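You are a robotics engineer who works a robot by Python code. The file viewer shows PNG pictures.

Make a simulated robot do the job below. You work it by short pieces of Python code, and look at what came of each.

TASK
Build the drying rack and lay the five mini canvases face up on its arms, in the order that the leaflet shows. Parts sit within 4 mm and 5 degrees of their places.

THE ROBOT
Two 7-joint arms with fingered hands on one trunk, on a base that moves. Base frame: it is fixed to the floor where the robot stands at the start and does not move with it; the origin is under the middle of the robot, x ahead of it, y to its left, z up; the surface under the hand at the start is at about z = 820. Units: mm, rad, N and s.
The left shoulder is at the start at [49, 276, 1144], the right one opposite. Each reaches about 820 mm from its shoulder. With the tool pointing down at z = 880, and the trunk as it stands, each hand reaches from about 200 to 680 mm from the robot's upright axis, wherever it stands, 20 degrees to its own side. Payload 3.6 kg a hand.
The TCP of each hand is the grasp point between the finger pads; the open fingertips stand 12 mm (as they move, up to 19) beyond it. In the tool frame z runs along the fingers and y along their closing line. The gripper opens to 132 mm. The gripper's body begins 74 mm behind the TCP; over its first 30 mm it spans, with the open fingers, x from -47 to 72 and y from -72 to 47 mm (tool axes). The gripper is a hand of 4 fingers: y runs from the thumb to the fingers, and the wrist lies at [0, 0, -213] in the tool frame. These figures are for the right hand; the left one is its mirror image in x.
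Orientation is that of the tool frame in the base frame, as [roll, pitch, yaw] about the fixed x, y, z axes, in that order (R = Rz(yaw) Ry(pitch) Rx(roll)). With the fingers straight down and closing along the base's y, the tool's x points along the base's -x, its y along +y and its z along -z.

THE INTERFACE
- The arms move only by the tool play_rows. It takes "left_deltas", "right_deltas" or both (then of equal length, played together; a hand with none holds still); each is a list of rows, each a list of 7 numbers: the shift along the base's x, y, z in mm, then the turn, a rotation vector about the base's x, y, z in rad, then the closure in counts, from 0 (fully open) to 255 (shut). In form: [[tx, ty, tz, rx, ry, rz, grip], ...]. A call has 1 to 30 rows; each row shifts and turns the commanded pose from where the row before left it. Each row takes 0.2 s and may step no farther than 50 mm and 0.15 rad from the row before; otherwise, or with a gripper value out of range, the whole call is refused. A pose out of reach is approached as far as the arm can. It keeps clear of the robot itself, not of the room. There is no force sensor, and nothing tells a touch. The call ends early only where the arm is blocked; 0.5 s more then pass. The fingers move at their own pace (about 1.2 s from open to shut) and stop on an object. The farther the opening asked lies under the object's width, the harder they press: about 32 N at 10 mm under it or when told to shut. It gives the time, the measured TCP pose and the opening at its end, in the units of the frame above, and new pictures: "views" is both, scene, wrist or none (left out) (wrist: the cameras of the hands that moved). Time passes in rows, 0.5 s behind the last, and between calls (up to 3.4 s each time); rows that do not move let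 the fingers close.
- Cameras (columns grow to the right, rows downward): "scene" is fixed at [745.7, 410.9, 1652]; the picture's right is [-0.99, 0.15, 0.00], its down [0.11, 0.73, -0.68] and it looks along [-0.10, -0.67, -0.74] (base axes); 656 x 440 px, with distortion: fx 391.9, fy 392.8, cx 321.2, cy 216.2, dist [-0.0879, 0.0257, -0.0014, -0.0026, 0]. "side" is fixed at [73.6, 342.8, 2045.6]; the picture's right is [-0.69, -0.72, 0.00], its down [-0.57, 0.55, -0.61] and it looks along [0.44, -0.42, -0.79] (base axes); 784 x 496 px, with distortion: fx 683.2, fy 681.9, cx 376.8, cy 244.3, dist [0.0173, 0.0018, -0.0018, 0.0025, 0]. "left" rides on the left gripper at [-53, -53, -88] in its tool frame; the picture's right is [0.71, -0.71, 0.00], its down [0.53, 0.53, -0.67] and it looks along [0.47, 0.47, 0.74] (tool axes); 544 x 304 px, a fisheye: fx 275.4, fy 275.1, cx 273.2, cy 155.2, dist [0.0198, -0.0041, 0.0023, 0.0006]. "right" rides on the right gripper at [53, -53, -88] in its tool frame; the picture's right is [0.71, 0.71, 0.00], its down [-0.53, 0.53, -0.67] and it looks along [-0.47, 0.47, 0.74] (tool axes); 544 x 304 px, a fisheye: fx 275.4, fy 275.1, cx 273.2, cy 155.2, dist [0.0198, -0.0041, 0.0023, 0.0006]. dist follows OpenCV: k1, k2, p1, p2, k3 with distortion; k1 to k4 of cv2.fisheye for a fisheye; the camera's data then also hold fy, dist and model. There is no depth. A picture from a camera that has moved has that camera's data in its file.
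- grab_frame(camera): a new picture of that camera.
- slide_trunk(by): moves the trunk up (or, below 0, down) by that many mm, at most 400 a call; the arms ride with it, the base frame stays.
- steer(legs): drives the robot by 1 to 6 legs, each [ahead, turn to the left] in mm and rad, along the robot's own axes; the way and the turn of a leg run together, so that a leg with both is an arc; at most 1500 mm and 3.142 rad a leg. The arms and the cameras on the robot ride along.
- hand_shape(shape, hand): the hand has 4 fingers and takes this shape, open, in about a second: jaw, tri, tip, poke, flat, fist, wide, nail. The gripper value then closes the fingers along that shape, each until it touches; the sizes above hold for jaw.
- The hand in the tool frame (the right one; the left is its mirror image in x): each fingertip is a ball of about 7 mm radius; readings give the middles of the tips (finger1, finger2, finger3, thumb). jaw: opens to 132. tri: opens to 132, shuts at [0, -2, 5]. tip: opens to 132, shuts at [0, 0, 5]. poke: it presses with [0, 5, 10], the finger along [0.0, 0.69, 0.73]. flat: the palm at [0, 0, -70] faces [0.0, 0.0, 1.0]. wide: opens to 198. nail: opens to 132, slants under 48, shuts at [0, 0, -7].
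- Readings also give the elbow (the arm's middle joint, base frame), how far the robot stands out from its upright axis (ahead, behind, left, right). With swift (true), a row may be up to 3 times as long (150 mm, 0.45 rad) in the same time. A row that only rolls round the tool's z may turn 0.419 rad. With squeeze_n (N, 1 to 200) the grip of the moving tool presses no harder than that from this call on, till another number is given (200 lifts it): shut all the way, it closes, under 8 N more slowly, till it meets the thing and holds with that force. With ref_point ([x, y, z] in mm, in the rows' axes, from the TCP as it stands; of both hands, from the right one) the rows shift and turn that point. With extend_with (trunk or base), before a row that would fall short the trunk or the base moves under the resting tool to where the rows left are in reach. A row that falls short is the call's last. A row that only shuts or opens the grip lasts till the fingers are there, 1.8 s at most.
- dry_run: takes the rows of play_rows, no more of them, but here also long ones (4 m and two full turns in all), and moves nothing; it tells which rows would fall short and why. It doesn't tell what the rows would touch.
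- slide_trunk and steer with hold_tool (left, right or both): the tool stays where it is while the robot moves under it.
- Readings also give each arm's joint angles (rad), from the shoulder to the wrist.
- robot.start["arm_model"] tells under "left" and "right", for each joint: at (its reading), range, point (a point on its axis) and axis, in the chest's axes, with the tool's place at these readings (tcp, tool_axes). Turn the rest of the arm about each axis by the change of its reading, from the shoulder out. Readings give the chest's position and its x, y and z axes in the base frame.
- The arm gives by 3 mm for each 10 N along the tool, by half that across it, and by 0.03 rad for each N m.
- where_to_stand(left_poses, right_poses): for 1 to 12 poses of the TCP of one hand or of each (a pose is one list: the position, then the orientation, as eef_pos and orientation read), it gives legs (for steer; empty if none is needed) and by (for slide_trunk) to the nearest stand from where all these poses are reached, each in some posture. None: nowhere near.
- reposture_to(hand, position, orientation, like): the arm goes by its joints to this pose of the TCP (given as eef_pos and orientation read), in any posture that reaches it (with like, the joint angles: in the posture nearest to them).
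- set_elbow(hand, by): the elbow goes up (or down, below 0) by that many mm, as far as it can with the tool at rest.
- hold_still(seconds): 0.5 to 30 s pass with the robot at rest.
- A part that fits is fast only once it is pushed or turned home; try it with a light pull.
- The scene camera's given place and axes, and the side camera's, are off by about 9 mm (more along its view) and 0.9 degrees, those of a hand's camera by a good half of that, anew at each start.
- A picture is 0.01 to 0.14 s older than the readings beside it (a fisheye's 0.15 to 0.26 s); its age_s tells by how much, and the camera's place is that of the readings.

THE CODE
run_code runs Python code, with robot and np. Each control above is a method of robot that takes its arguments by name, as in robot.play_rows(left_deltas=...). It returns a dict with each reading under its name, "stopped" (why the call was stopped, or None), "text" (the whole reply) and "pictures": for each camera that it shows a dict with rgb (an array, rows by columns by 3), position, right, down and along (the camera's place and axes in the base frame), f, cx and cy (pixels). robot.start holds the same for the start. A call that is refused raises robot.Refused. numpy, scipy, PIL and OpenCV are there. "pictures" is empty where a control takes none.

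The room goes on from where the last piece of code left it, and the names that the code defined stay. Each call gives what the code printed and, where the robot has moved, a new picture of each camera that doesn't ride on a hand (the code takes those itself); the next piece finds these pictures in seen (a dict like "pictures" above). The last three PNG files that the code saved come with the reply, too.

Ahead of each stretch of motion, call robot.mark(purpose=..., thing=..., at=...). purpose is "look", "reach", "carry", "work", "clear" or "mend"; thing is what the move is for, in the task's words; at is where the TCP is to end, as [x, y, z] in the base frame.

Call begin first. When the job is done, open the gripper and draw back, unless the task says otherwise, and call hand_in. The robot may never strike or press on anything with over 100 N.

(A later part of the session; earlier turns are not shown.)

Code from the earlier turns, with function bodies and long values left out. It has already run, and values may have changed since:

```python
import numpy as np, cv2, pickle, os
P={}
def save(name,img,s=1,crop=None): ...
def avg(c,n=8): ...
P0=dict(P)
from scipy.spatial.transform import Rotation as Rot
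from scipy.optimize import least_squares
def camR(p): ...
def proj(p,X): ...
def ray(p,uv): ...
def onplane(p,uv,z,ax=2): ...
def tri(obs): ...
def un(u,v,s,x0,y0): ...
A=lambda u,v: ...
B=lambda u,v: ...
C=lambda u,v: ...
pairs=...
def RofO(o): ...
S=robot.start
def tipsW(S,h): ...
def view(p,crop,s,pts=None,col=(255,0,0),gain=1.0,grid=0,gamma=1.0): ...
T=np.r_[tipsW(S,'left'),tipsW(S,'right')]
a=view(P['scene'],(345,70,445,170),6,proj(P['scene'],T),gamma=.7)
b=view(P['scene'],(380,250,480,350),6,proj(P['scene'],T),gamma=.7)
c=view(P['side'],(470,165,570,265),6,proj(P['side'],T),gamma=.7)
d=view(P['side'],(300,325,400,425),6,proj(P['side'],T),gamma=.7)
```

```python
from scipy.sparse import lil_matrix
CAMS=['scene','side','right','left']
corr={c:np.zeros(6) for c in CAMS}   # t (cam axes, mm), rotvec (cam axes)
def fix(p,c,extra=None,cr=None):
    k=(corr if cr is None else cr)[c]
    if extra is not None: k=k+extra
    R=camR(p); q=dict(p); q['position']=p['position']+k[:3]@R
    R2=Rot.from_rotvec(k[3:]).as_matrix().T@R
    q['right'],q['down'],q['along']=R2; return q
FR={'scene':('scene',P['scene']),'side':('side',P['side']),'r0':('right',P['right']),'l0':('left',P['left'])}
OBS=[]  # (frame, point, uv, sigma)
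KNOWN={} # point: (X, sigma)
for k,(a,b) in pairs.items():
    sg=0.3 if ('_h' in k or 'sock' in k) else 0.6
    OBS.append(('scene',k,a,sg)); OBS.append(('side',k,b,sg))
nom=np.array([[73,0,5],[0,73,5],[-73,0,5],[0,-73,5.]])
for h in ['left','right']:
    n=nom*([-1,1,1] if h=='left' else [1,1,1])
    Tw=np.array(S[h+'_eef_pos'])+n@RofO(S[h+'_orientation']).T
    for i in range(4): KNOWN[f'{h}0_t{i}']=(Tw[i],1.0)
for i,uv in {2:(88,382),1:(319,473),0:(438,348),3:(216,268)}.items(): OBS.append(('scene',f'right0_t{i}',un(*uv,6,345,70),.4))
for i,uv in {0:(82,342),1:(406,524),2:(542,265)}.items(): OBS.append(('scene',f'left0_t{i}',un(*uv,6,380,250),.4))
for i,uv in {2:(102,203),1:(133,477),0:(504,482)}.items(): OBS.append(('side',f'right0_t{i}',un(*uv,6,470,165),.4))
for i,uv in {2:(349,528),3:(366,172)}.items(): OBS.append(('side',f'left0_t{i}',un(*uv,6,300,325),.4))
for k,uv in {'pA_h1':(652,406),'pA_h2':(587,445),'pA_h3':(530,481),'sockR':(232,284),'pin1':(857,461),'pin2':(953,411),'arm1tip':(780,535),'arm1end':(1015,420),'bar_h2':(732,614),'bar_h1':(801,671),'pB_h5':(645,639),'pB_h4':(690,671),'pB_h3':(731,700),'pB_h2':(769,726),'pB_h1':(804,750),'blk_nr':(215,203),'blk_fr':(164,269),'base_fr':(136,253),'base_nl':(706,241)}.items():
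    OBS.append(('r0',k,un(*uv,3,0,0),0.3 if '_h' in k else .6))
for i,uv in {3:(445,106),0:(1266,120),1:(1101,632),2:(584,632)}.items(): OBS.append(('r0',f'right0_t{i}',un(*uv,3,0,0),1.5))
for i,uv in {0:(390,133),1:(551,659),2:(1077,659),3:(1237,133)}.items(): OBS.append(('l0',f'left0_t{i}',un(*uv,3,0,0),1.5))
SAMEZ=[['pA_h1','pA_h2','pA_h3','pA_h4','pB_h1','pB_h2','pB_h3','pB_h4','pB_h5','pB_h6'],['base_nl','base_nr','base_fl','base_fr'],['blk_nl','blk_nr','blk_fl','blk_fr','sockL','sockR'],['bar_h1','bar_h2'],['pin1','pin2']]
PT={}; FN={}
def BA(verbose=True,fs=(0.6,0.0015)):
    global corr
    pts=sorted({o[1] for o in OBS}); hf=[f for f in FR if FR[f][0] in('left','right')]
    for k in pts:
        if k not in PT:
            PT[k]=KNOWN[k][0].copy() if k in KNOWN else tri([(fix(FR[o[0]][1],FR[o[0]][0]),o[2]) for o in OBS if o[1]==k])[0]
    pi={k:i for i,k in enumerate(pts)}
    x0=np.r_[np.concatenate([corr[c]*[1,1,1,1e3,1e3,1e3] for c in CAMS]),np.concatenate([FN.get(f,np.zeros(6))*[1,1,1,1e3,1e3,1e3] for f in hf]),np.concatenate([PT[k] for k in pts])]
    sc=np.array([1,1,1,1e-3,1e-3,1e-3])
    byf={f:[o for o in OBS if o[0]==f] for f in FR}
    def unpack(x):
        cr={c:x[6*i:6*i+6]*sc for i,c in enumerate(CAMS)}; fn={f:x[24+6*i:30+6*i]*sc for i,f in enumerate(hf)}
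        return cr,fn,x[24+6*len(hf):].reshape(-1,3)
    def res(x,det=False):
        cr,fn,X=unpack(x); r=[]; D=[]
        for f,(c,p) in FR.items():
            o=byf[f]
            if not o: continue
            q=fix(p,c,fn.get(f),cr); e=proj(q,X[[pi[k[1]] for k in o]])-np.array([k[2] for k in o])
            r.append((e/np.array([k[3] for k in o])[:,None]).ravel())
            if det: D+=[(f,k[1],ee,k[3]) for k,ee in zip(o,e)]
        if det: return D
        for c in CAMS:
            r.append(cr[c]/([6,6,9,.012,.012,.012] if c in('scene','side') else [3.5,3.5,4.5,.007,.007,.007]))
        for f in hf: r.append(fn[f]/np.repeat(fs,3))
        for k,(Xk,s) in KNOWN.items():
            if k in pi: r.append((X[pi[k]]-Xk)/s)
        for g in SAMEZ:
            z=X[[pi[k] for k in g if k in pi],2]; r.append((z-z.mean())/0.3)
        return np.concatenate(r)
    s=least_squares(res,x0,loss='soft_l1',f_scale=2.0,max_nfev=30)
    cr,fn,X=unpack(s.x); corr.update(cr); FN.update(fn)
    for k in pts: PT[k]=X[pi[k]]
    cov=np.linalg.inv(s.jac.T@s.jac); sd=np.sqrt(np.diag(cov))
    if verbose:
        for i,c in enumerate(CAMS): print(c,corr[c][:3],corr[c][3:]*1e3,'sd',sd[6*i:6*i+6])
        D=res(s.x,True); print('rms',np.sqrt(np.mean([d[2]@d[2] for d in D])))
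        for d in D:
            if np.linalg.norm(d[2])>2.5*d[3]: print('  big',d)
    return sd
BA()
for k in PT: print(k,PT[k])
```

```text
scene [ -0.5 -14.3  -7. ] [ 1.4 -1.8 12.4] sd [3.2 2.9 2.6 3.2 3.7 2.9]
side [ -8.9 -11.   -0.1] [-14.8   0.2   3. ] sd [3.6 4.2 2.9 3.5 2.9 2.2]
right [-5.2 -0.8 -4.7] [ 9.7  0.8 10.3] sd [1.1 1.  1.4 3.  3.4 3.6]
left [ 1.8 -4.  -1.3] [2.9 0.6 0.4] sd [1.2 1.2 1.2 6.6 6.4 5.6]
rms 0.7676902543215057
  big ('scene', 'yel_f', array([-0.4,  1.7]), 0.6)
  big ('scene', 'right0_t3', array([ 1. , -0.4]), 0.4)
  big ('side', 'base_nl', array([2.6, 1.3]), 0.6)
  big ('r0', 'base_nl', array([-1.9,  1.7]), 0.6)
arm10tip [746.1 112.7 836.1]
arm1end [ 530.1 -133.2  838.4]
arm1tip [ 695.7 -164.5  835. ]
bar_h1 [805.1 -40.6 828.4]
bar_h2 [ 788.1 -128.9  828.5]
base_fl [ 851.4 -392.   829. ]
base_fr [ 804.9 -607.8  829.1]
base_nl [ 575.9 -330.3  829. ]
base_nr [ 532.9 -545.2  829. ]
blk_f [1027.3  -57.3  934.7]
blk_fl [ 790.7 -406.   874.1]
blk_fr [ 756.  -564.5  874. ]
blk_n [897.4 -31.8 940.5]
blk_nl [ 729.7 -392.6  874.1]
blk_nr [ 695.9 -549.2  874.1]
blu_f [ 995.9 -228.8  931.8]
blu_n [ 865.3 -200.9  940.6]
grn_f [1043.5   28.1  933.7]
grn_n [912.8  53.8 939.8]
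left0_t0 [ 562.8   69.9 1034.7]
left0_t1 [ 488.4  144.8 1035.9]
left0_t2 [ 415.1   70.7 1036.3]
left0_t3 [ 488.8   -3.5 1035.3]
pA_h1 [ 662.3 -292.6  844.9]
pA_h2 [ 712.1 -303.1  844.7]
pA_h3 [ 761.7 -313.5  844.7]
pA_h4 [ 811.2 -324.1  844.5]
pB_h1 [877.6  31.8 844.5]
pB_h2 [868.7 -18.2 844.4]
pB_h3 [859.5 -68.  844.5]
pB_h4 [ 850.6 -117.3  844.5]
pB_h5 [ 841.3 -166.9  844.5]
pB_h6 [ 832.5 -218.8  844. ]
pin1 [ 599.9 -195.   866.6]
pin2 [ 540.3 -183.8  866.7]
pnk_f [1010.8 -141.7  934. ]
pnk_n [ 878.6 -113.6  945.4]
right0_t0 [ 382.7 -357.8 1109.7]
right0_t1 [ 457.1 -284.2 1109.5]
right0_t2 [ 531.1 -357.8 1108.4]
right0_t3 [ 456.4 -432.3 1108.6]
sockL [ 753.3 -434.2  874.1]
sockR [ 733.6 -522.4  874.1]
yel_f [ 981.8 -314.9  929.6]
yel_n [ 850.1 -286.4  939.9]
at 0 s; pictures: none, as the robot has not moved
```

```python
def cam(f): return fix(FR[f][1],FR[f][0],FN.get(f))
TH=np.radians(-12.6); O=np.r_[(PT['sockL'][:2]+PT['sockR'][:2])/2,0]
RT=Rot.from_euler('z',TH).as_matrix()
toT=lambda X:(np.asarray(X,float)-O)@RT
toW=lambda X:np.asarray(X,float)@RT.T+O
for k in PT: print(k,toT(PT[k]))
def ortho(p,org,ex,ey,rx,ry,s,gamma=.8,grid=10,lab=50):
    xs=np.arange(rx[0],rx[1],np.sign(rx[1]-rx[0])/s); ys=np.arange(ry[0],ry[1],np.sign(ry[1]-ry[0])/s)
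    gx,gy=np.meshgrid(xs,ys); X=np.asarray(org,float)+gx.reshape(-1,1)*np.asarray(ex)+gy.reshape(-1,1)*np.asarray(ey)
    uv=proj(p,X).reshape(len(ys),len(xs),2).astype(np.float32)
    im=cv2.remap(p['rgb'],uv[...,0],uv[...,1],cv2.INTER_CUBIC)
    im=(255*(im/255.)**gamma).astype(np.uint8); ov=im.copy()
    if grid:
        for g in range(int(np.ceil(min(rx)/grid))*grid,int(max(rx))+1,grid):
            i=int(round(abs(g-rx[0])*s)); cv2.line(ov,(i,0),(i,im.shape[0]),(0,255,255) if g%lab else (255,255,0),1)
        for g in range(int(np.ceil(min(ry)/grid))*grid,int(max(ry))+1,grid):
            i=int(round(abs(g-ry[0])*s)); cv2.line(ov,(0,i),(im.shape[1],i),(0,255,255) if g%lab else (255,255,0),1)
        im=cv2.addWeighted(im,.75,ov,.25,0)
        for g in range(int(np.ceil(min(rx)/lab))*lab,int(max(rx))+1,lab): cv2.putText(im,str(g),(int(abs(g-rx[0])*s)+2,12),0,.42,(255,255,0),1)
        for g in range(int(np.ceil(min(ry)/lab))*lab,int(max(ry))+1,lab): cv2.putText(im,str(g),(2,int(abs(g-ry[0])*s)-2),0,.42,(255,255,0),1)
    return im
U=RT[:,0];V=RT[:,1];Z=np.array([0,0,1.])
def top(p,z,rv,ru,s,**k): return ortho(p,O+Z*z,V,U,rv,ru,s,**k)
save('a.png',top(cam('side'),814,(750,-600),(300,-400),1.1,grid=50,lab=100))
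save('b.png',top(cam('scene'),814,(750,-600),(300,-400),1.1,grid=50,lab=100))
save('c.png',top(cam('scene'),0,(900,-900),(0,-1300),.8,grid=50,lab=100,gamma=.6))
print('robot in T',toT([0,0,0]))
```

```text
arm10tip [-126.4  577.4  836.1]
arm1end [-283.5  290.3  838.4]
arm1tip [-115.1  295.8  835. ]
bar_h1 [-35.4 440.6 828.4]
bar_h2 [-32.7 350.7 828.5]
base_fl [ 86.5 107.8 829. ]
base_fr [  88.2 -113.   829.1]
base_nl [-195.8  107.8  829. ]
base_nr [-190.9 -111.2  829. ]
blk_f [185.1 472.8 934.7]
blk_fl [ 30.3  80.9 874.1]
blk_fr [ 31.  -81.4 874. ]
blk_n [ 52.8 469.3 940.5]
blk_nl [-32.2  80.6 874.1]
blk_nr [-31.  -79.6 874.1]
blu_f [191.9 298.5 931.8]
blu_n [ 58.3 297.3 940.6]
grn_f [182.4 559.7 933.7]
grn_n [ 49.2 556.2 939.8]
left0_t0 [-296.   495.6 1034.7]
left0_t1 [-384.9  552.5 1035.9]
left0_t2 [-440.2  464.2 1036.3]
left0_t3 [-352.1  407.8 1035.3]
pA_h1 [-119.8  163.5  844.9]
pA_h2 [-68.9 164.1 844.7]
pA_h3 [-18.2 164.8 844.7]
pA_h4 [ 32.5 165.2 844.5]
pB_h1 [ 19.6 527.1 844.5]
pB_h2 [ 21.8 476.4 844.4]
pB_h3 [ 23.7 425.7 844.5]
pB_h4 [ 25.8 375.6 844.5]
pB_h5 [ 27.5 325.2 844.5]
pB_h6 [ 30.2 272.7 844. ]
pin1 [-202.   245.2  866.6]
pin2 [-262.6  243.1  866.7]
pnk_f [187.5 386.8 934. ]
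pnk_n [ 52.2 385.4 945.4]
right0_t0 [-378.4   38.9 1109.7]
right0_t1 [-321.8  126.9 1109.5]
right0_t2 [-233.6   71.2 1108.4]
right0_t3 [-290.2  -17.7 1108.6]
sockL [ -0.   45.2 874.1]
sockR [  0.  -45.2 874.1]
yel_f [196.9 211.5 929.6]
yel_n [ 62.1 210.5 939.9]
robot in T [-829.9  304.6    0. ]
at 0 s; pictures: a.png, b.png, c.png
```

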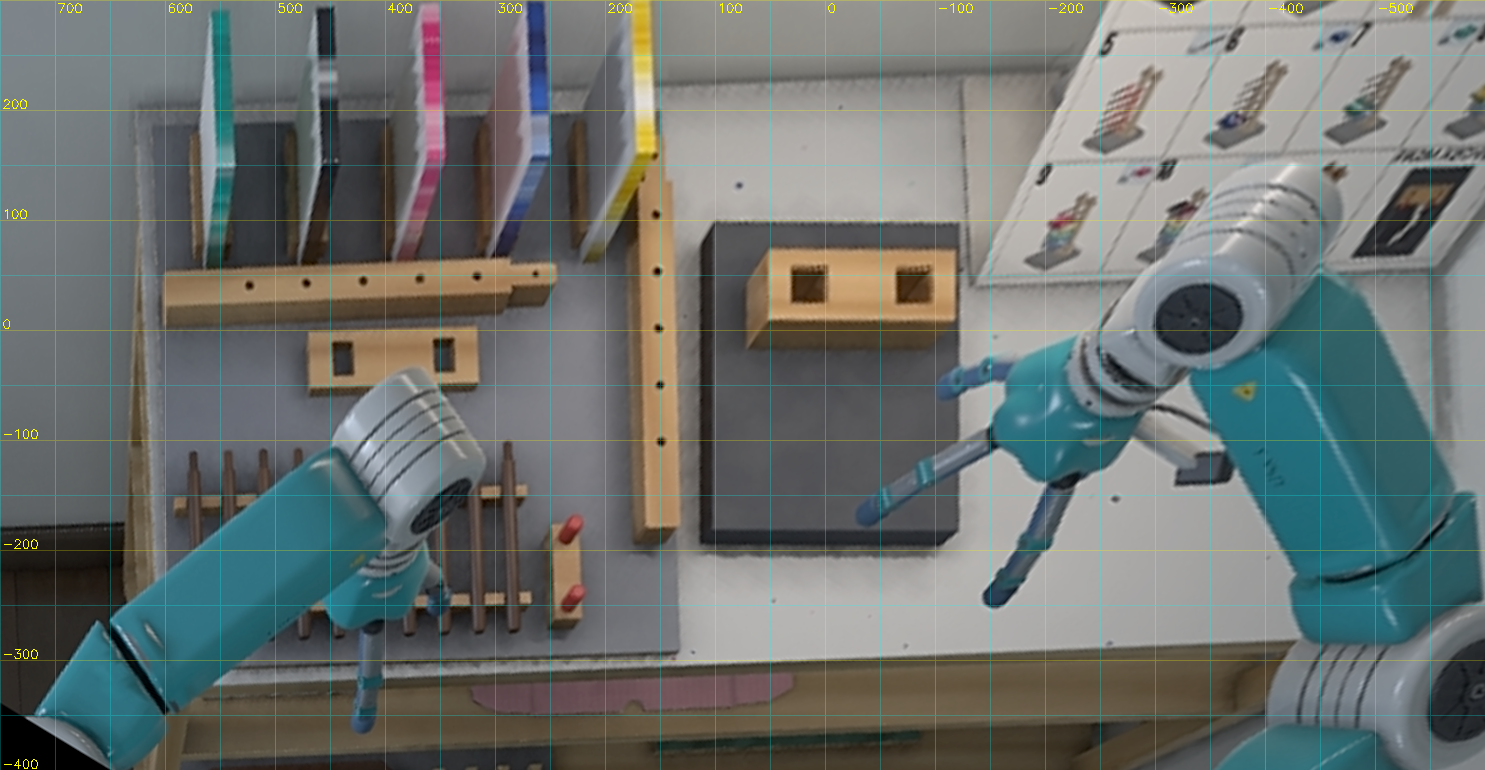

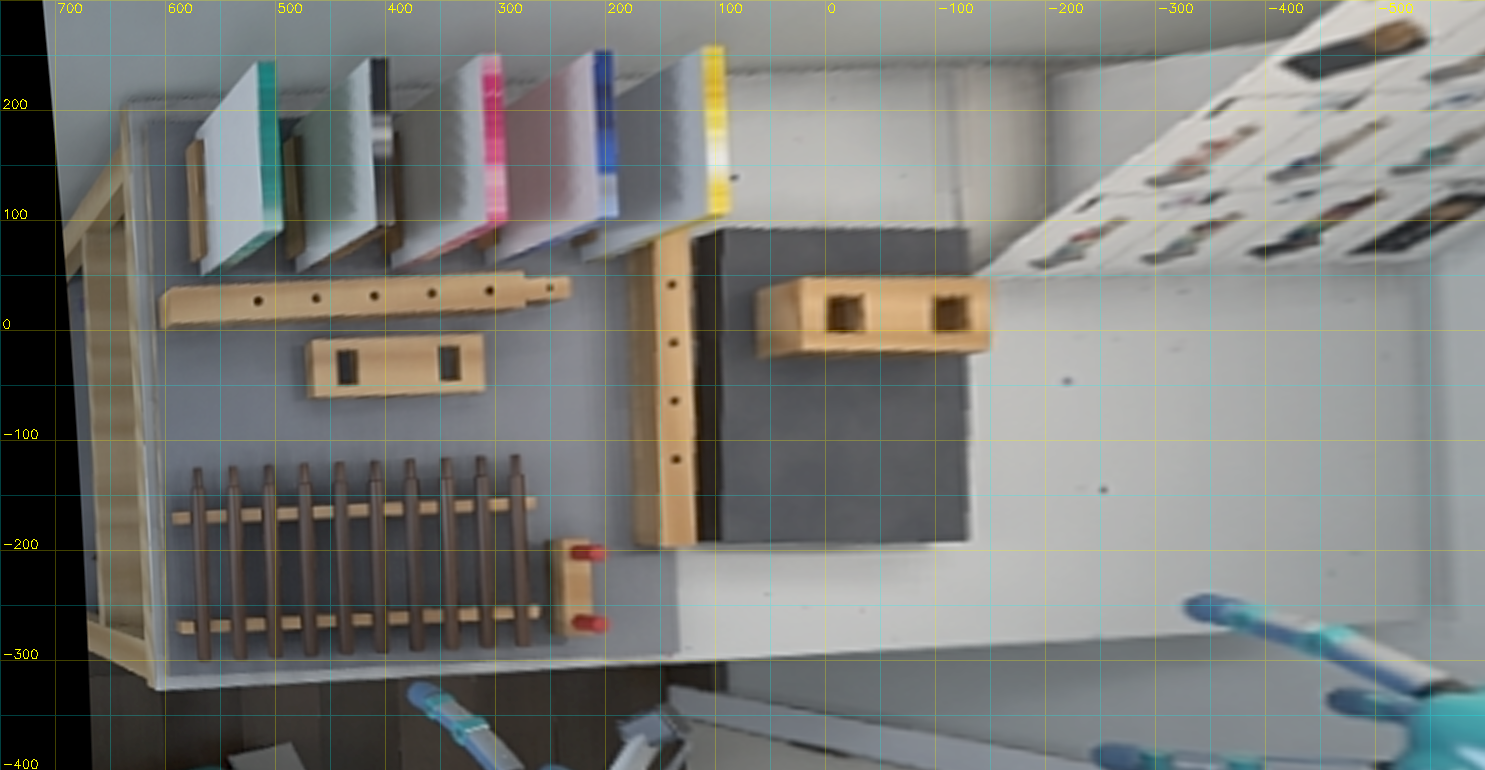

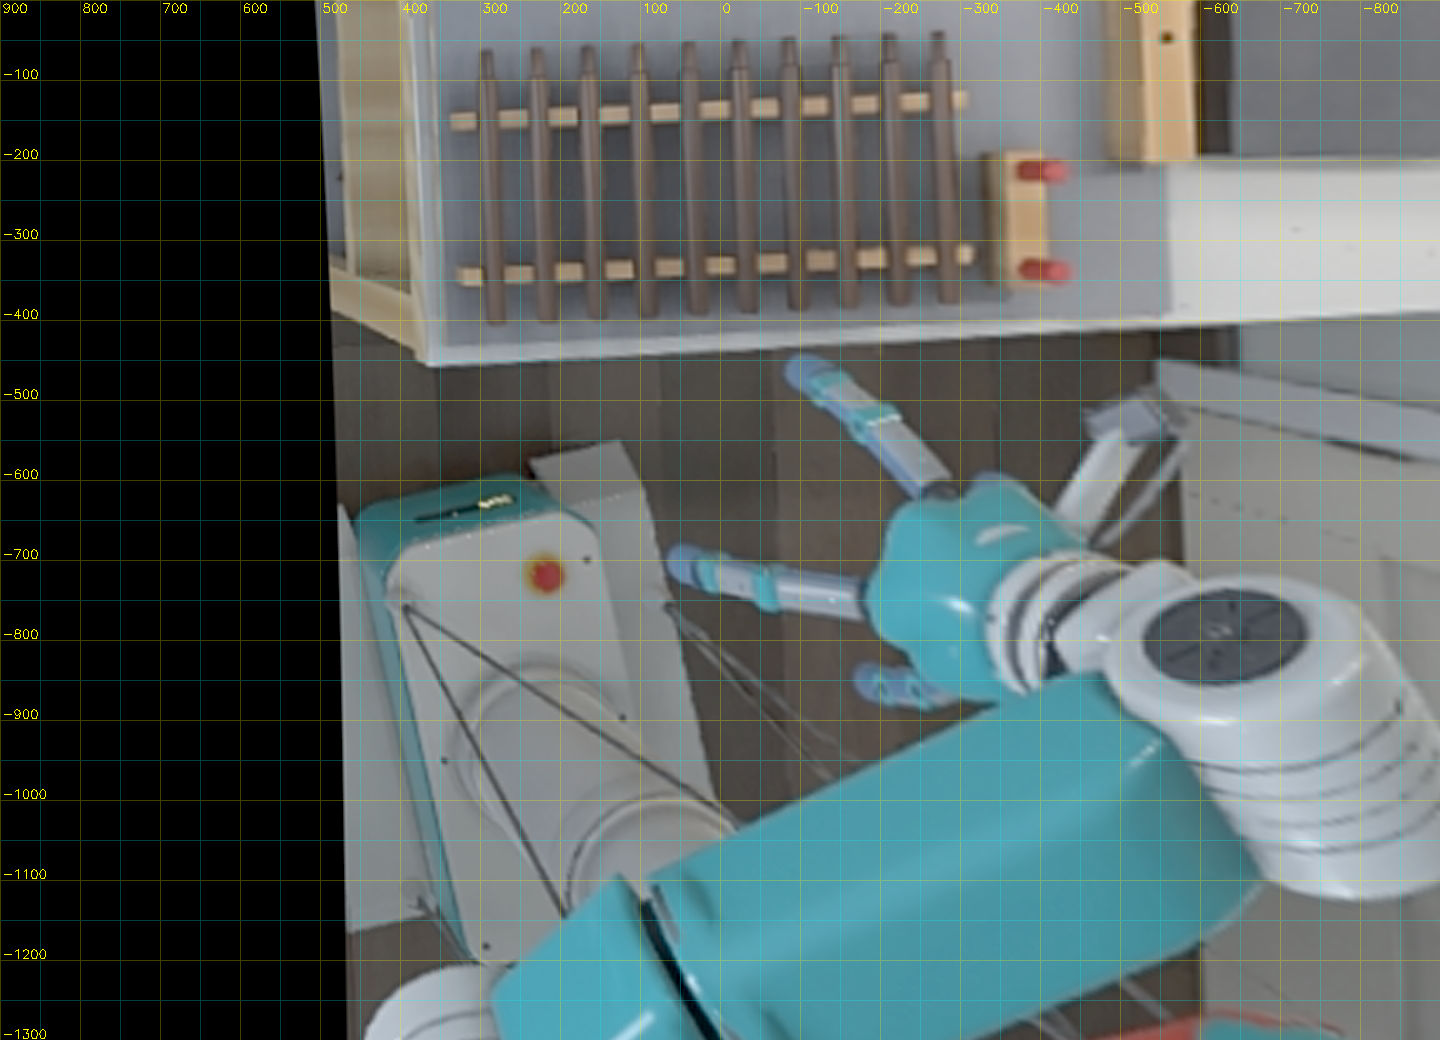

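```python
def Rhand(h,z,a):
    z=np.asarray(z,float); z=z/np.linalg.norm(z); a=np.asarray(a,float); a=a-z*(a@z); a/=np.linalg.norm(a)
    at=np.array([1,-1,0.])/2**.5 if h=='right' else np.array([-1,-1,0.])/2**.5
    zt=np.array([0,0,1.])
    return np.c_[a,np.cross(z,a),z]@np.c_[at,np.cross(zt,at),zt].T
def eul(R): return Rot.from_matrix(R).as_euler('xyz').tolist()
def pose(X,R): return list(map(float,X))+eul(R)
R0=RofO(S['left_orientation']); X0=np.array(S['left_eef_pos'])
for x in [620,660,700,750,800,850,900]:
    d=np.array([x,276,925])-X0
    r=robot.dry_run(left_deltas=[list(d)+[0,0,0,0]]); print(x,r['text'])
    r=robot.where_to_stand(left_poses=[pose([x,276,925],R0)]); print('   ',r['text'])
print(r.keys())
```

```text
620 every row is in reach
left fingertips at the last pose, as now bent (base frame): [[693.0, 276.0, 922.0], [620.0, 349.0, 922.0], [547.0, 276.0, 922.0], [620.0, 203.0, 922.0]]
    legs: [[150.0, 0.0]]
by: 0.0
660 left hand would fall short: row 1 (row 1: the arm is stretched; short by 8.0 mm and 0.0 rad; no clear posture reaches the last pose from here; it does with the base 100.0 mm ahead and 0.0 to the left; it does with the tool turned by [0.0, -0.262, 0.0] rad about the base axes; with extend_with the robot looks for a place from which the rows are in reach)
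left fingertips at the last pose, as now bent (base frame): [[733.0, 276.0, 922.0], [660.0, 349.0, 922.0], [587.0, 276.0, 922.0], [660.0, 203.0, 922.0]]
    legs: [[150.0, 0.0]]
by: 0.0
700 left hand would fall short: row 1 (row 1: the arm is stretched; short by 71.0 mm and 0.0 rad; no clear posture reaches the last pose from here; it does with the base 100.0 mm ahead and 0.0 to the left; it does with the tool turned by [0.0, -0.524, 0.0] rad about the base axes; with extend_with the robot looks for a place from which the rows are in reach)
left fingertips at the last pose, as now bent (base frame): [[773.0, 276.0, 922.0], [700.0, 349.0, 922.0], [627.0, 276.0, 922.0], [700.0, 203.0, 922.0]]
    legs: [[0.0, 0.321], [237.2, 0.0], [0.0, -0.321]]
by: 0.0
750 left hand would fall short: row 1 (row 1: the arm is stretched; short by 138.0 mm and 0.0 rad; no clear posture reaches the last pose from here; it does with the base 200.0 mm ahead and 0.0 to the left; with extend_with the robot looks for a place from which the rows are in reach)
left fingertips at the last pose, as now bent (base frame): [[823.0, 276.0, 922.0], [750.0, 349.0, 922.0], [677.0, 276.0, 922.0], [750.0, 203.0, 922.0]]
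    legs: [[0.0, 0.321], [237.2, 0.0], [0.0, -0.321]]
by: 0.0
800 left hand would fall short: row 1 (row 1: the arm is stretched; short by 200.0 mm and 0.0 rad; no clear posture reaches the last pose from here; it does with the base 200.0 mm ahead and 0.0 to the left; with extend_with the robot looks for a place from which the rows are in reach)
left fingertips at the last pose, as now bent (base frame): [[873.0, 276.0, 922.0], [800.0, 349.0, 922.0], [727.0, 276.0, 922.0], [800.0, 203.0, 922.0]]
    legs: [[225.0, 0.0], [0.0, -0.262]]
by: 0.0
850 left hand would fall short: row 1 (row 1: the arm is stretched; short by 255.0 mm and 0.0 rad; no clear posture reaches the last pose from here; it does with the base 300.0 mm ahead and 0.0 to the left; with extend_with the robot looks for a place from which the rows are in reach)
left fingertips at the last pose, as now bent (base frame): [[923.0, 276.0, 922.0], [850.0, 349.0, 922.0], [777.0, 276.0, 922.0], [850.0, 203.0, 922.0]]
    legs: [[0.0, 0.588], [270.4, 0.0], [0.0, -1.112]]
by: 0.0
900 left hand would fall short: row 1 (row 1: the arm is stretched; short by 307.0 mm and 0.0 rad; no clear posture reaches the last pose from here; it does with the base 300.0 mm ahead and 0.0 to the left; with extend_with the robot looks for a place from which the rows are in reach)
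left fingertips at the last pose, as now bent (base frame): [[973.0, 276.0, 922.0], [900.0, 349.0, 922.0], [827.0, 276.0, 922.0], [900.0, 203.0, 922.0]]
    legs: [[0.0, 0.785], [424.3, 0.0], [0.0, -1.309]]
by: 0.0
dict_keys(['stopped', 'text', 'legs', 'by', 'pictures'])
at 0 s; pictures: scene, side
```

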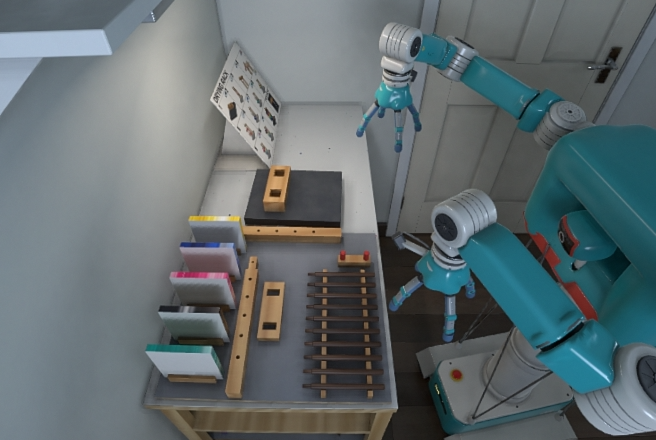

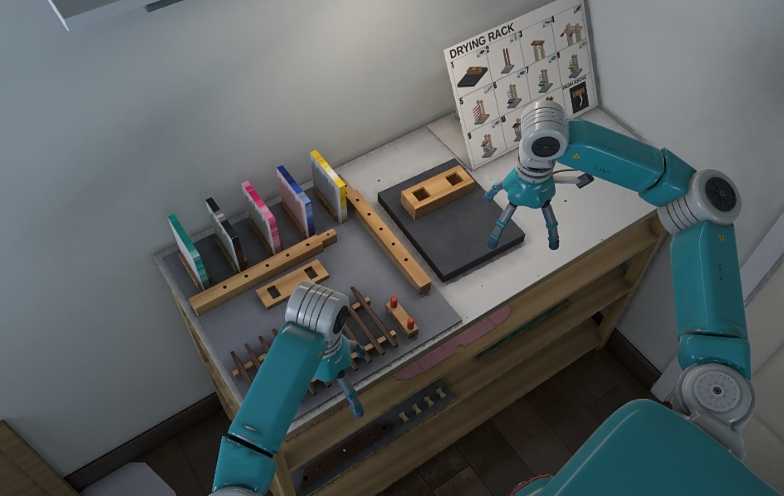

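```python
save('a.png',view(P['scene'],(380,300,600,440),6,gamma=.6))
save('b.png',view(P['side'],(380,150,784,496),3,gamma=.55))
save('c.png',view(P['scene'],(330,0,656,290),4,gamma=.7))
```

```text
at 0 s; pictures: a.png, b.png, c.png
```

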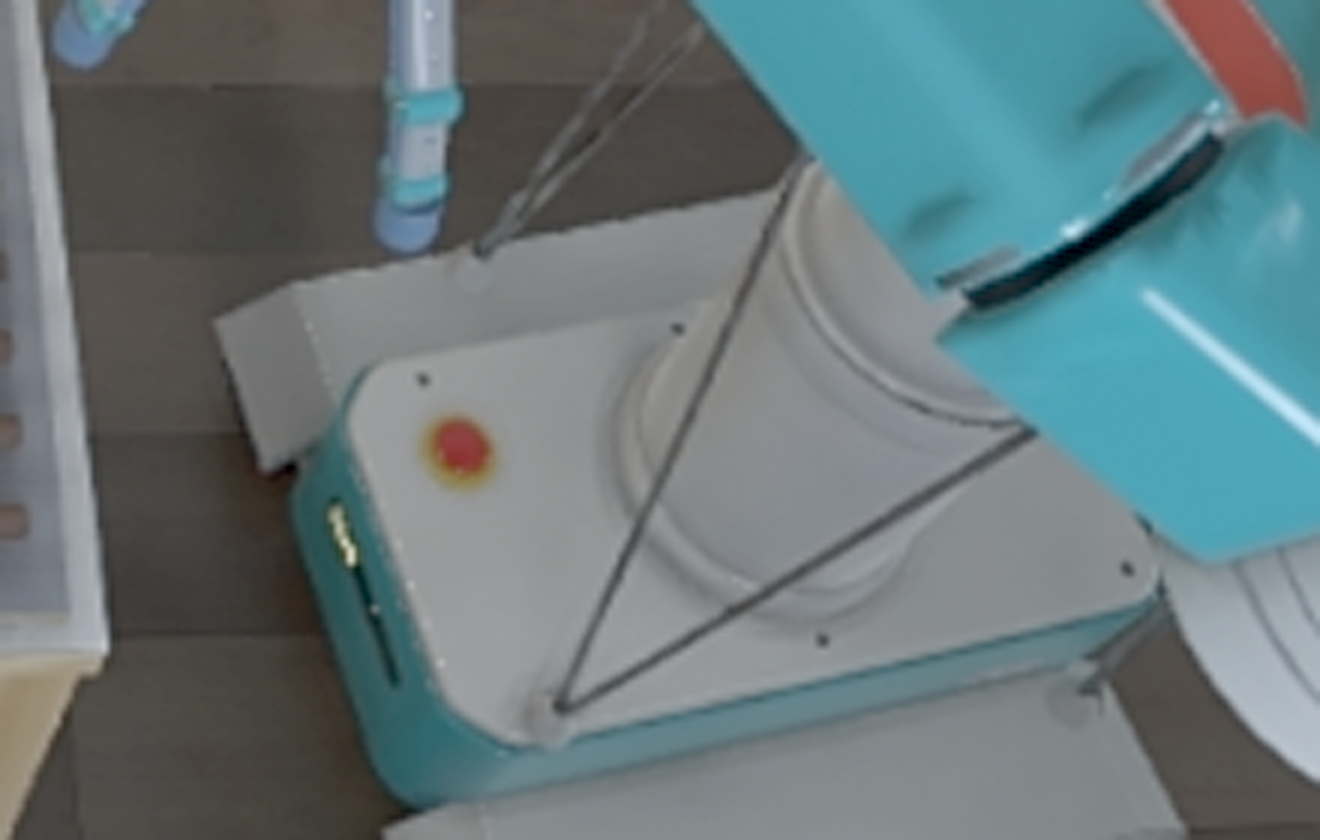

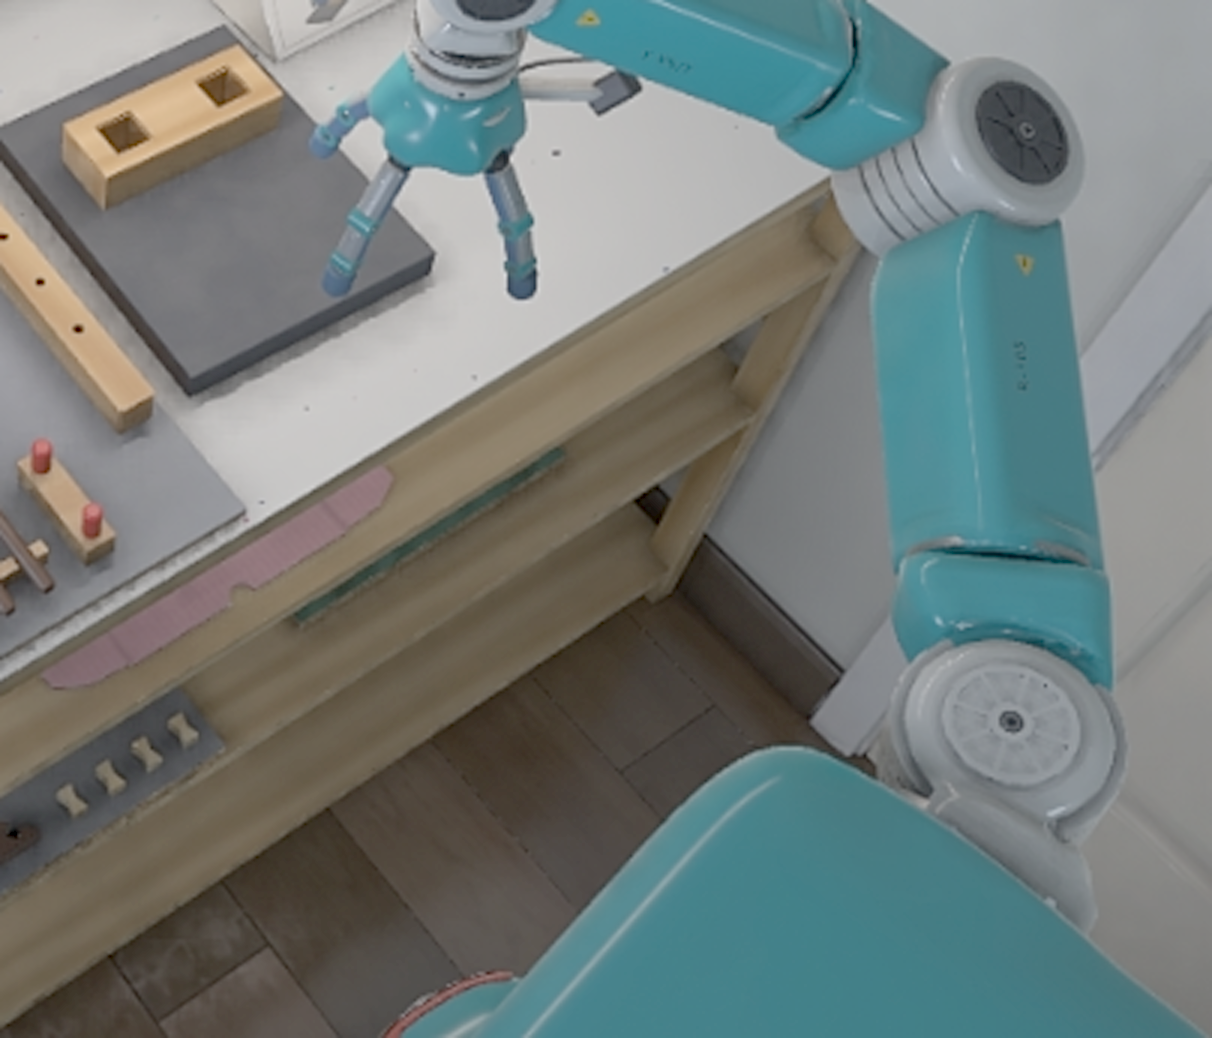

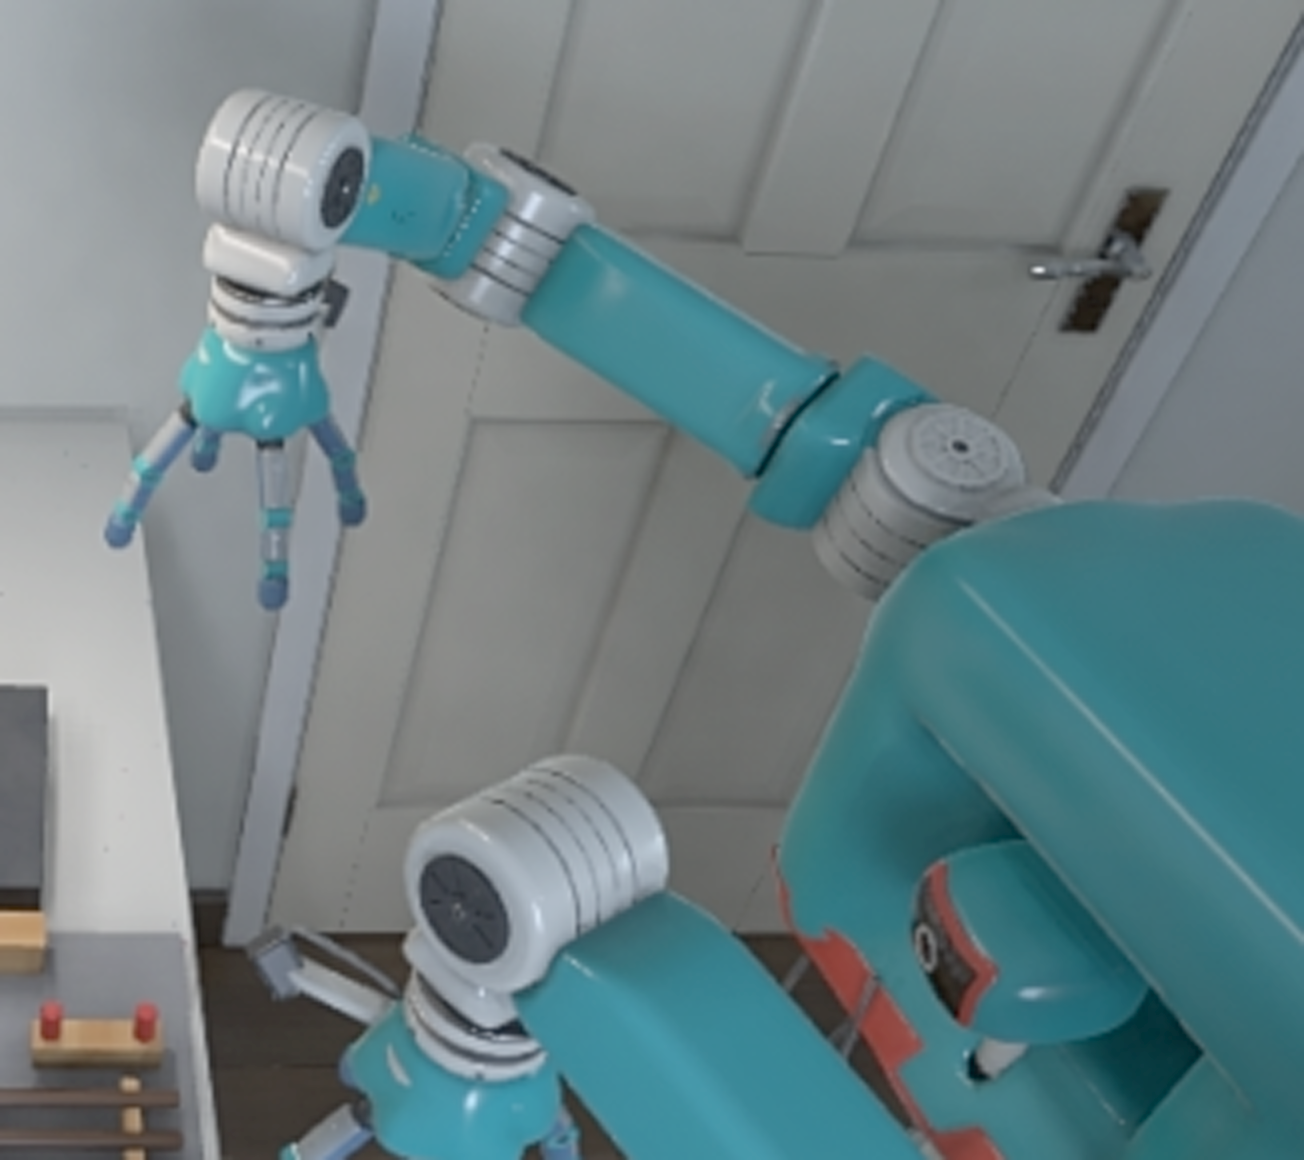

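```python
sc_,sd_,l0,r0=cam('scene'),cam('side'),cam('l0'),cam('r0')
E=lambda u,v:un(u,v,6,380,300); L3=lambda u,v:un(u,v,3,0,0)
for n,a,b in [('fender out',E(216,321),L3(870,137)),('fender in',E(268,472),L3(930,88)),('estop',E(461,446),L3(1100,80)),('stay',E(482,255),L3(1100,352))]:
    print(n,tri([(sc_,a),(l0,b)]))
print('foot',toT(onplane(sd_,un(655,603,3,380,150),0)),'door frame',toT(onplane(sd_,un(812,720,3,380,150),0)),toT(onplane(sc_,un(225,945,4,330,0),0)),toT(onplane(sc_,un(770,932,4,330,0),0)))
# leaflet corners
Lf=lambda u,v:un(u,v,6,430,0)
for n,a,b in [('bl',(270.5,167),Lf(255,1022)),('tl',(210.5,99),Lf(80,300)),('br',(281.5,105),Lf(1010,632))]:
    X,e=tri([(sc_,np.array(a)),(sd_,b)]); print(n,toT(X),e)
print('camera body', tri([(sc_,un(335,300,4,330,0)),(sd_,un(615,92,3,380,150))]), S['right_eef_pos'])
print('left camera body px', proj(sc_,P0['left']['position']), un(272,960,4,330,0))
AM=S['arm_model']
def fk(h,q,links=False):
    m=AM[h]; pts=np.array(m['point']); ax=np.array(m['axis']); ax=ax/np.linalg.norm(ax,axis=1)[:,None]
    R=np.eye(3); t=np.zeros(3); J=[];Ax=[]
    for i in range(7):
        p=R@pts[i]+t; a=R@ax[i]; J.append(p); Ax.append(a)
        Ri=Rot.from_rotvec(a*(q[i]-m['at'][i])).as_matrix(); R=Ri@R; t=Ri@(t-p)+p
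    X=R@np.array(m['tcp'])+t; Rt=R@np.array(m['tool_axes']).T
    return (X,Rt,np.array(J),np.array(Ax)) if links else (X,Rt)
print(np.array(AM['left']['tool_axes']))
X,R=fk('left',AM['left']['at']); Cax=np.array(S['chest axes']).T
print(Cax@X+S['chest position'],Cax@R)
```

```text
fender out (array([467.5,  75.4, 809.2]), [[5.8, -1.5], [-7.6, -8.7]])
fender in (array([401.9,  67. , 593.4]), [[4.2, -1.0], [-3.9, -4.6]])
estop (array([165.7, -45.9, 214.7]), [[1.6, -0.7], [-1.4, -1.4]])
stay (array([364. ,  69.9, 852.3]), [[7.8, -8.9], [-19.6, -10.8]])
foot [[-278.1 -530.6    0. ]] door frame [[-470.4 -577.4    0. ]] [[-451.9 -544.7    0. ]] [[-1233.4  -603.9     0. ]]
bl [  45.  -138.8  812.2] [[0.5, 0.7], [0.1, -1.2]]
tl [ 194.1 -129.4 1074. ] [[0.1, 0.2], [-0.0, -0.3]]
br [  70.1 -574.9  789.2] [[-0.6, -0.8], [-0.1, 1.6]]
camera body (array([ 393. , -417.8, 1219.4]), [[0.0, 0.0], [0.0, -0.0]]) [456.3, -356.9, 1115.8]
left camera body px [[403.1 250.2]] [397.6 239.6]
[[-1. -0. -0.]
 [-0.  1.  0.]
 [ 0.  0. -1.]]
[ 488.4   69.5 1043.4] [[-1. -0.  0.]
 [-0.  1.  0.]
 [-0.  0. -1.]]
at 0 s; pictures: none, as the robot has not moved
```

```python
X,e=tri([(sc_,E(385,832)),(l0,L3(930,88))]); print(X,e)
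print(onplane(l0,L3(870,137),X[2]),onplane(sc_,[E(216,321),E(268,472),E(293,505),E(400,805)],X[2]))
def ik(h,X,R,q0,it=60,qpref=None):
    m=AM[h]; lo,hi=np.array(m['range']).T; q=np.array(q0,float)
    for i in range(it):
        x,r,J,Ax=fk(h,q,True); e=np.r_[(X-x)/300,Rot.from_matrix(R@r.T).as_rotvec()]
        if np.linalg.norm(e)<1e-4: break
        Jm=np.r_[np.cross(Ax,x-J).T/300,Ax.T]
        dq=Jm.T@np.linalg.solve(Jm@Jm.T+1e-3*np.eye(6),e); dq*=min(1,.3/np.abs(dq).max()); q=np.clip(q+dq,lo+.02,hi-.02)
    return q,np.linalg.norm(e[:3])*300,np.linalg.norm(e[3:])
def shoulder(h):
    m=AM[h]; p=np.array(m['point']); a=np.array(m['axis'])
    A_=np.zeros((3,3));b=np.zeros(3)
    for i in range(3):
        M=np.eye(3)-np.outer(a[i],a[i]); A_+=M; b+=M@p[i]
    return np.linalg.solve(A_,b)
print(shoulder('left'),np.array(AM['left']['point']))
for q2 in [0,.5,1,1.5,2,2.5]:
    q=np.array(AM['left']['at']); q[3]=max(q2,.035); J=fk('left',q,True)[2]; print(q2,np.linalg.norm(J[5]-J[1]))
```

```text
[231.1 126.1  23.4] [[1.7, -0.3], [-1.0, -1.3]]
[[228.  234.4  23.4]] [[ 240.3 -224.8   23.4]
 [ 238.3 -111.7   23.4]
 [ 228.5  -86.3   23.4]
 [ 222.9  112.4   23.4]]
[ 29.  275.2  21.2] [[ 18.8 214.6   1.5]
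 [ 38.8 276.2  22.3]
 [128.9 297.   36.9]
 [344.5 317.6  77.3]
 [404.  245.9 103.3]
 [473.7  69.4 151.6]
 [475.8  69.4  96.6]]
0 600.9585025403071
0.5 595.8459534195374
1 554.6780938054139
1.5 479.1004411658329
2 373.858021055228
2.5 245.64963403091704
at 0 s; pictures: none, as the robot has not moved
```

```python
def vT(u,v,z=0): return np.array([u,v,z],float)@RT.T
def rotv(ax,deg): return Rot.from_rotvec(np.asarray(ax,float)/np.linalg.norm(ax)*np.radians(deg)).as_matrix()
def RL(z,a): return Rhand('left',vT(*z),vT(*a))
def RR(z,a): return Rhand('right',vT(*z),vT(*a))
def sim(stand,wps,h='left',start=None,dz=0,show=True):
    u,v,hd=stand; Rb=rotv([0,0,1],hd)@RT; pb=toW([u,v,dz])
    X=np.array(S[h+'_eef_pos']); R=RofO(S[h+'_orientation']); rows=[]
    q=np.array(AM[h]['at'])
    for n,x,r in wps:
        x2=Rb.T@(toW(x)-pb); r2=Rb.T@r
        rv=Rot.from_matrix(r2@R.T).as_rotvec()
        rows.append(list(x2-X)+list(rv)+[0])
        for s in np.linspace(0,1,12)[1:]:
            xi=X+(x2-X)*s; ri=Rot.from_rotvec(rv*s).as_matrix()@R
            q,ep,er=ik(h,Cax.T@(xi-S['chest position']),Cax.T@ri,q)
        J=fk(h,q,True)[2]; el=toT(Rb@(Cax@J[3]+S['chest position'])+pb)
        if show: print(f'{n:10s}',np.round(q,2).tolist(),round(ep,1),round(er,2),'elbow',el,'d',round(np.linalg.norm(J[5]-J[1])))
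        X,R=x2,r2
    r=robot.dry_run(**{h+'_deltas':rows}); print(r['text'].split('fingertips')[0])
st=(-668,185,-48)
dn=(0,0,-1)
sim(st,[('preA',(-107,164,900),RL(dn,(1,0,0))),('A',(-107,164,830),RL(dn,(1,0,0))),('upA',(-107,164,980),RL(dn,(1,0,0))),('overR',(0,-45,990),RL((1,0,0),(0,0,1))),('inR',(0,-45,923),RL((1,0,0),(0,0,1))),('back',(-80,-45,930),RL((1,0,0),(0,0,1))),
  ('mid',(-120,200,1020),RL((1,0,-1),(0,-1,1))),('preB',(0,514,900),RL((.23,0,-1),(0,-1,0))),('B',(20,514,830),RL((.23,0,-1),(0,-1,0))),('upB',(-60,450,1000),RL((.23,0,-1),(0,-1,0))),('overL',(0,45,990),RL((1,0,-.23),(0,0,1)))])
for dz in [0,150]:
  print('dz',dz)
  sim(st,[('bar',(-34,396,824),RL(dn,(0,-1,0))),('barup',(-34,300,1200),RL(dn,(0,-1,0))),('baron',(0,0,1150),RL(dn,(0,-1,0))),('up',(-100,100,1230),RL(dn,(0,-1,0))),('pin',(-262,243,860),RL(dn,(1,0,0))),('pinin',(-35,-45,1165),RL((1,0,0),(0,0,1))),('a1',(-225,293,834),RL(dn,(0,-1,0))),('a1in',(-105,-45,910),RL(dn,(0,-1,0))),('a10',(-235,575,834),RL(dn,(0,-1,0)))],dz=dz)
  sim(st,[('grn',(115,558,920),RL((.14,0,-1),(0,-1,0))),('up',(60,500,1050),RL((.14,0,-1),(0,-1,0))),('place',(-125,0,935),RL((1,.14,0),(0,0,1))),('yel',(125,210,920),RL((.14,0,-1),(0,-1,0))),('place',(-125,0,1135),RL((1,.14,0),(0,0,1)))],dz=dz)
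```

```text
preA       [1.0, 1.54, -1.04, 2.03, -1.54, 1.4, 0.78] 0.0 0.0 elbow [-137.3  448.1 1159.8] d 367
A          [0.9, 1.46, -1.11, 1.98, -1.68, 1.28, 0.8] 0.0 0.0 elbow [-133.   439.6 1127.7] d 378
upA        [1.14, 1.59, -0.96, 2.01, -1.39, 1.57, 0.76] 0.0 0.0 elbow [-142.4  451.3 1188.1] d 371
overR      [1.55, 0.75, -1.87, 1.59, -2.84, 1.88, 1.42] 0.0 0.0 elbow [-152.1  188.6 1149.9] d 462
inR        [1.46, 0.64, -1.96, 1.45, -2.84, 1.84, 1.53] 0.0 0.0 elbow [-164.3  169.9 1110.7] d 488
back       [1.64, 0.49, -2.14, 1.62, -2.54, 1.99, 1.76] 0.1 0.0 elbow [-198.4  122.5 1146.3] d 456
mid        [2.52, 1.55, -2.55, 2.49, -2.09, 1.47, 0.52] 39.6 0.12 elbow [-187.8  438.7 1316.2] d 247
preB       [2.05, 2.48, -2.24, 1.76, -1.7, 1.23, -1.84] 0.0 0.0 elbow [-312.6  622.8 1150.1] d 428
B          [2.05, 2.3, -2.55, 1.61, -1.61, 0.89, -1.83] 12.4 0.03 elbow [-270.6  600.9 1169.3] d 458
upB        [1.88, 2.52, -1.82, 2.1, -1.58, 1.5, -1.59] 0.0 0.0 elbow [-333.1  629.3 1177.6] d 349
overL      [1.77, 1.01, -2.1, 1.97, -2.59, 1.75, 1.6] 0.0 0.0 elbow [-137.8  254.5 1224.9] d 380
left hand would fall short: row 7, 8, 9, 10, 11 (row 7: joint 3, 4 at its end (1 is at the shoulder); short by 75.0 mm and 0.332 rad; another posture of the arm reaches the last pose; with extend_with the robot looks for a place from which the rows are in reach)
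left 
dz 0
bar        [0.54, 1.96, -1.22, 1.83, -1.29, 0.83, -1.54] 0.0 0.0 elbow [-204.3  535.4 1225. ] d 412
barup      [1.96, 1.81, -1.37, 1.5, -1.24, 1.99, -1.34] 23.2 0.11 elbow [-186.9  493.  1261.6] d 479
baron      [1.96, 0.9, -1.68, 0.67, -1.16, 1.82, -1.36] 0.0 0.0 elbow [-171.9  218.1 1280.8] d 586
up         [2.2, 1.32, -1.62, 1.38, -1.04, 1.94, -0.97] 0.0 0.0 elbow [-173.8  354.6 1326.4] d 500
pin        [1.99, 1.65, -2.48, 2.49, -1.93, 0.96, 1.35] 63.0 0.15 elbow [-161.4  456.1 1248.9] d 247
pinin      [2.4, 0.55, -2.55, 1.77, -2.1, 1.5, 1.65] 0.0 0.0 elbow [-282.8  160.3 1366.1] d 425
a1         [1.91, 1.89, -2.55, 2.49, -1.98, 0.96, -0.53] 21.2 0.05 elbow [-192.5  522.  1221.8] d 247
a1in       [1.85, 0.88, -2.05, 1.38, -1.04, 1.09, -0.89] 0.0 0.0 elbow [-157.4  213.6 1242. ] d 500
a10        [0.89, 2.55, -2.19, 2.23, -1.37, 0.43, -2.01] 0.2 0.0 elbow [-362.5  590.6 1306.1] d 317
left hand would fall short: row 5, 6, 7, 8 (row 5: joint 3, 4 at its end (1 is at the shoulder); short by 87.0 mm and 0.314 rad; another posture of the arm reaches the last pose; with extend_with the robot looks for a place from which the rows are in reach)
left 
grn        [0.71, 1.89, -1.38, 0.95, -0.86, 1.1, -2.38] 0.0 0.0 elbow [-192.3  529.1 1207.1] d 560
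up         [0.81, 2.19, -1.14, 1.35, -1.04, 1.32, -2.08] 0.0 0.0 elbow [-253.6  552.9 1277.8] d 505
place      [1.82, 0.32, -2.33, 1.74, -2.07, 1.99, 2.08] 0.0 0.0 elbow [-246.9   82.8 1186.5] d 431
yel        [1.8, 1.32, -2.34, 1.11, -0.95, 1.02, -1.66] 0.0 0.0 elbow [-131.4  355.9 1236.1] d 541
place      [2.27, 0.61, -2.22, 1.98, -2.0, 1.99, 1.75] 0.0 0.0 elbow [-255.6  157.5 1340.9] d 378
left hand would fall short: row 3, 4, 5 (row 3: joint 1, 2 at its end (1 is at the shoulder); short by 156.0 mm and 0.611 rad; another posture of the arm reaches the last pose; with extend_with the robot looks for a place from which the rows are in reach)
left 
dz 150
bar        [0.4, 1.59, -1.26, 1.56, -1.5, 0.66, -1.48] 0.0 0.0 elbow [-169.8  514.9 1263.3] d 468
barup      [0.88, 1.98, -0.76, 1.8, -1.18, 1.59, -1.34] 0.0 0.0 elbow [-209.4  529.8 1396.6] d 420
baron      [1.38, 0.93, -0.91, 1.04, -1.72, 1.82, -1.15] 0.0 0.0 elbow [-127.2  251.5 1296.5] d 549
up         [1.29, 1.29, -0.71, 1.73, -1.41, 1.98, -0.75] 0.0 0.0 elbow [-119.2  363.4 1324.2] d 434
pin        [0.29, 1.32, -1.01, 2.35, -2.31, 1.25, 1.2] 0.0 0.0 elbow [-174.9  496.5 1182.3] d 286
pinin      [1.65, 0.73, -1.91, 1.7, -2.74, 1.97, 1.46] 0.0 0.0 elbow [-160.3  177.8 1327.8] d 439
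a1         [1.24, 1.39, -2.32, 2.23, -2.52, 0.65, 0.02] 0.0 0.0 elbow [-125.   411.8 1291.2] d 317
a1in       [1.54, 0.72, -2.02, 1.21, -1.19, 0.91, -0.88] 0.0 0.0 elbow [-153.5  185.7 1291. ] d 527
a10        [-1.07, 1.78, -0.44, 1.95, -2.84, 0.13, -0.31] 0.0 0.0 elbow [-238.6  586.7 1336.1] d 385
left hand would fall short: row 7 (row 7: joint 3, 5 at its end (1 is at the shoulder); short by 268.0 mm and 1.1 rad; another posture of the arm reaches the last pose; with extend_with the robot looks for a place from which the rows are in reach)
left 
grn        [0.43, 1.58, -1.28, 0.76, -0.78, 0.89, -2.46] 0.0 0.0 elbow [-168.1  512.2 1262.8] d 579
up         [0.51, 2.06, -1.24, 1.45, -0.95, 0.87, -2.08] 0.0 0.0 elbow [-220.6  540.1 1399.2] d 489
place      [1.36, 0.19, -2.3, 1.28, -2.35, 1.99, 2.0] 0.1 0.0 elbow [-254.9   97.3 1182.3] d 516
yel        [1.37, 1.17, -2.12, 0.94, -0.95, 0.81, -1.68] 0.0 0.0 elbow [-115.8  330.  1288.3] d 562
place      [1.95, 0.39, -2.31, 1.84, -2.04, 1.99, 2.03] 0.0 0.0 elbow [-247.5   93.7 1381.6] d 410
left hand would fall short: row 3, 4, 5 (row 3: joint 1, 2 at its end (1 is at the shoulder); short by 263.0 mm and 1.012 rad; another posture of the arm reaches the last pose; with extend_with the robot looks for a place from which the rows are in reach)
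left
at 0 s; pictures: scene, side
```

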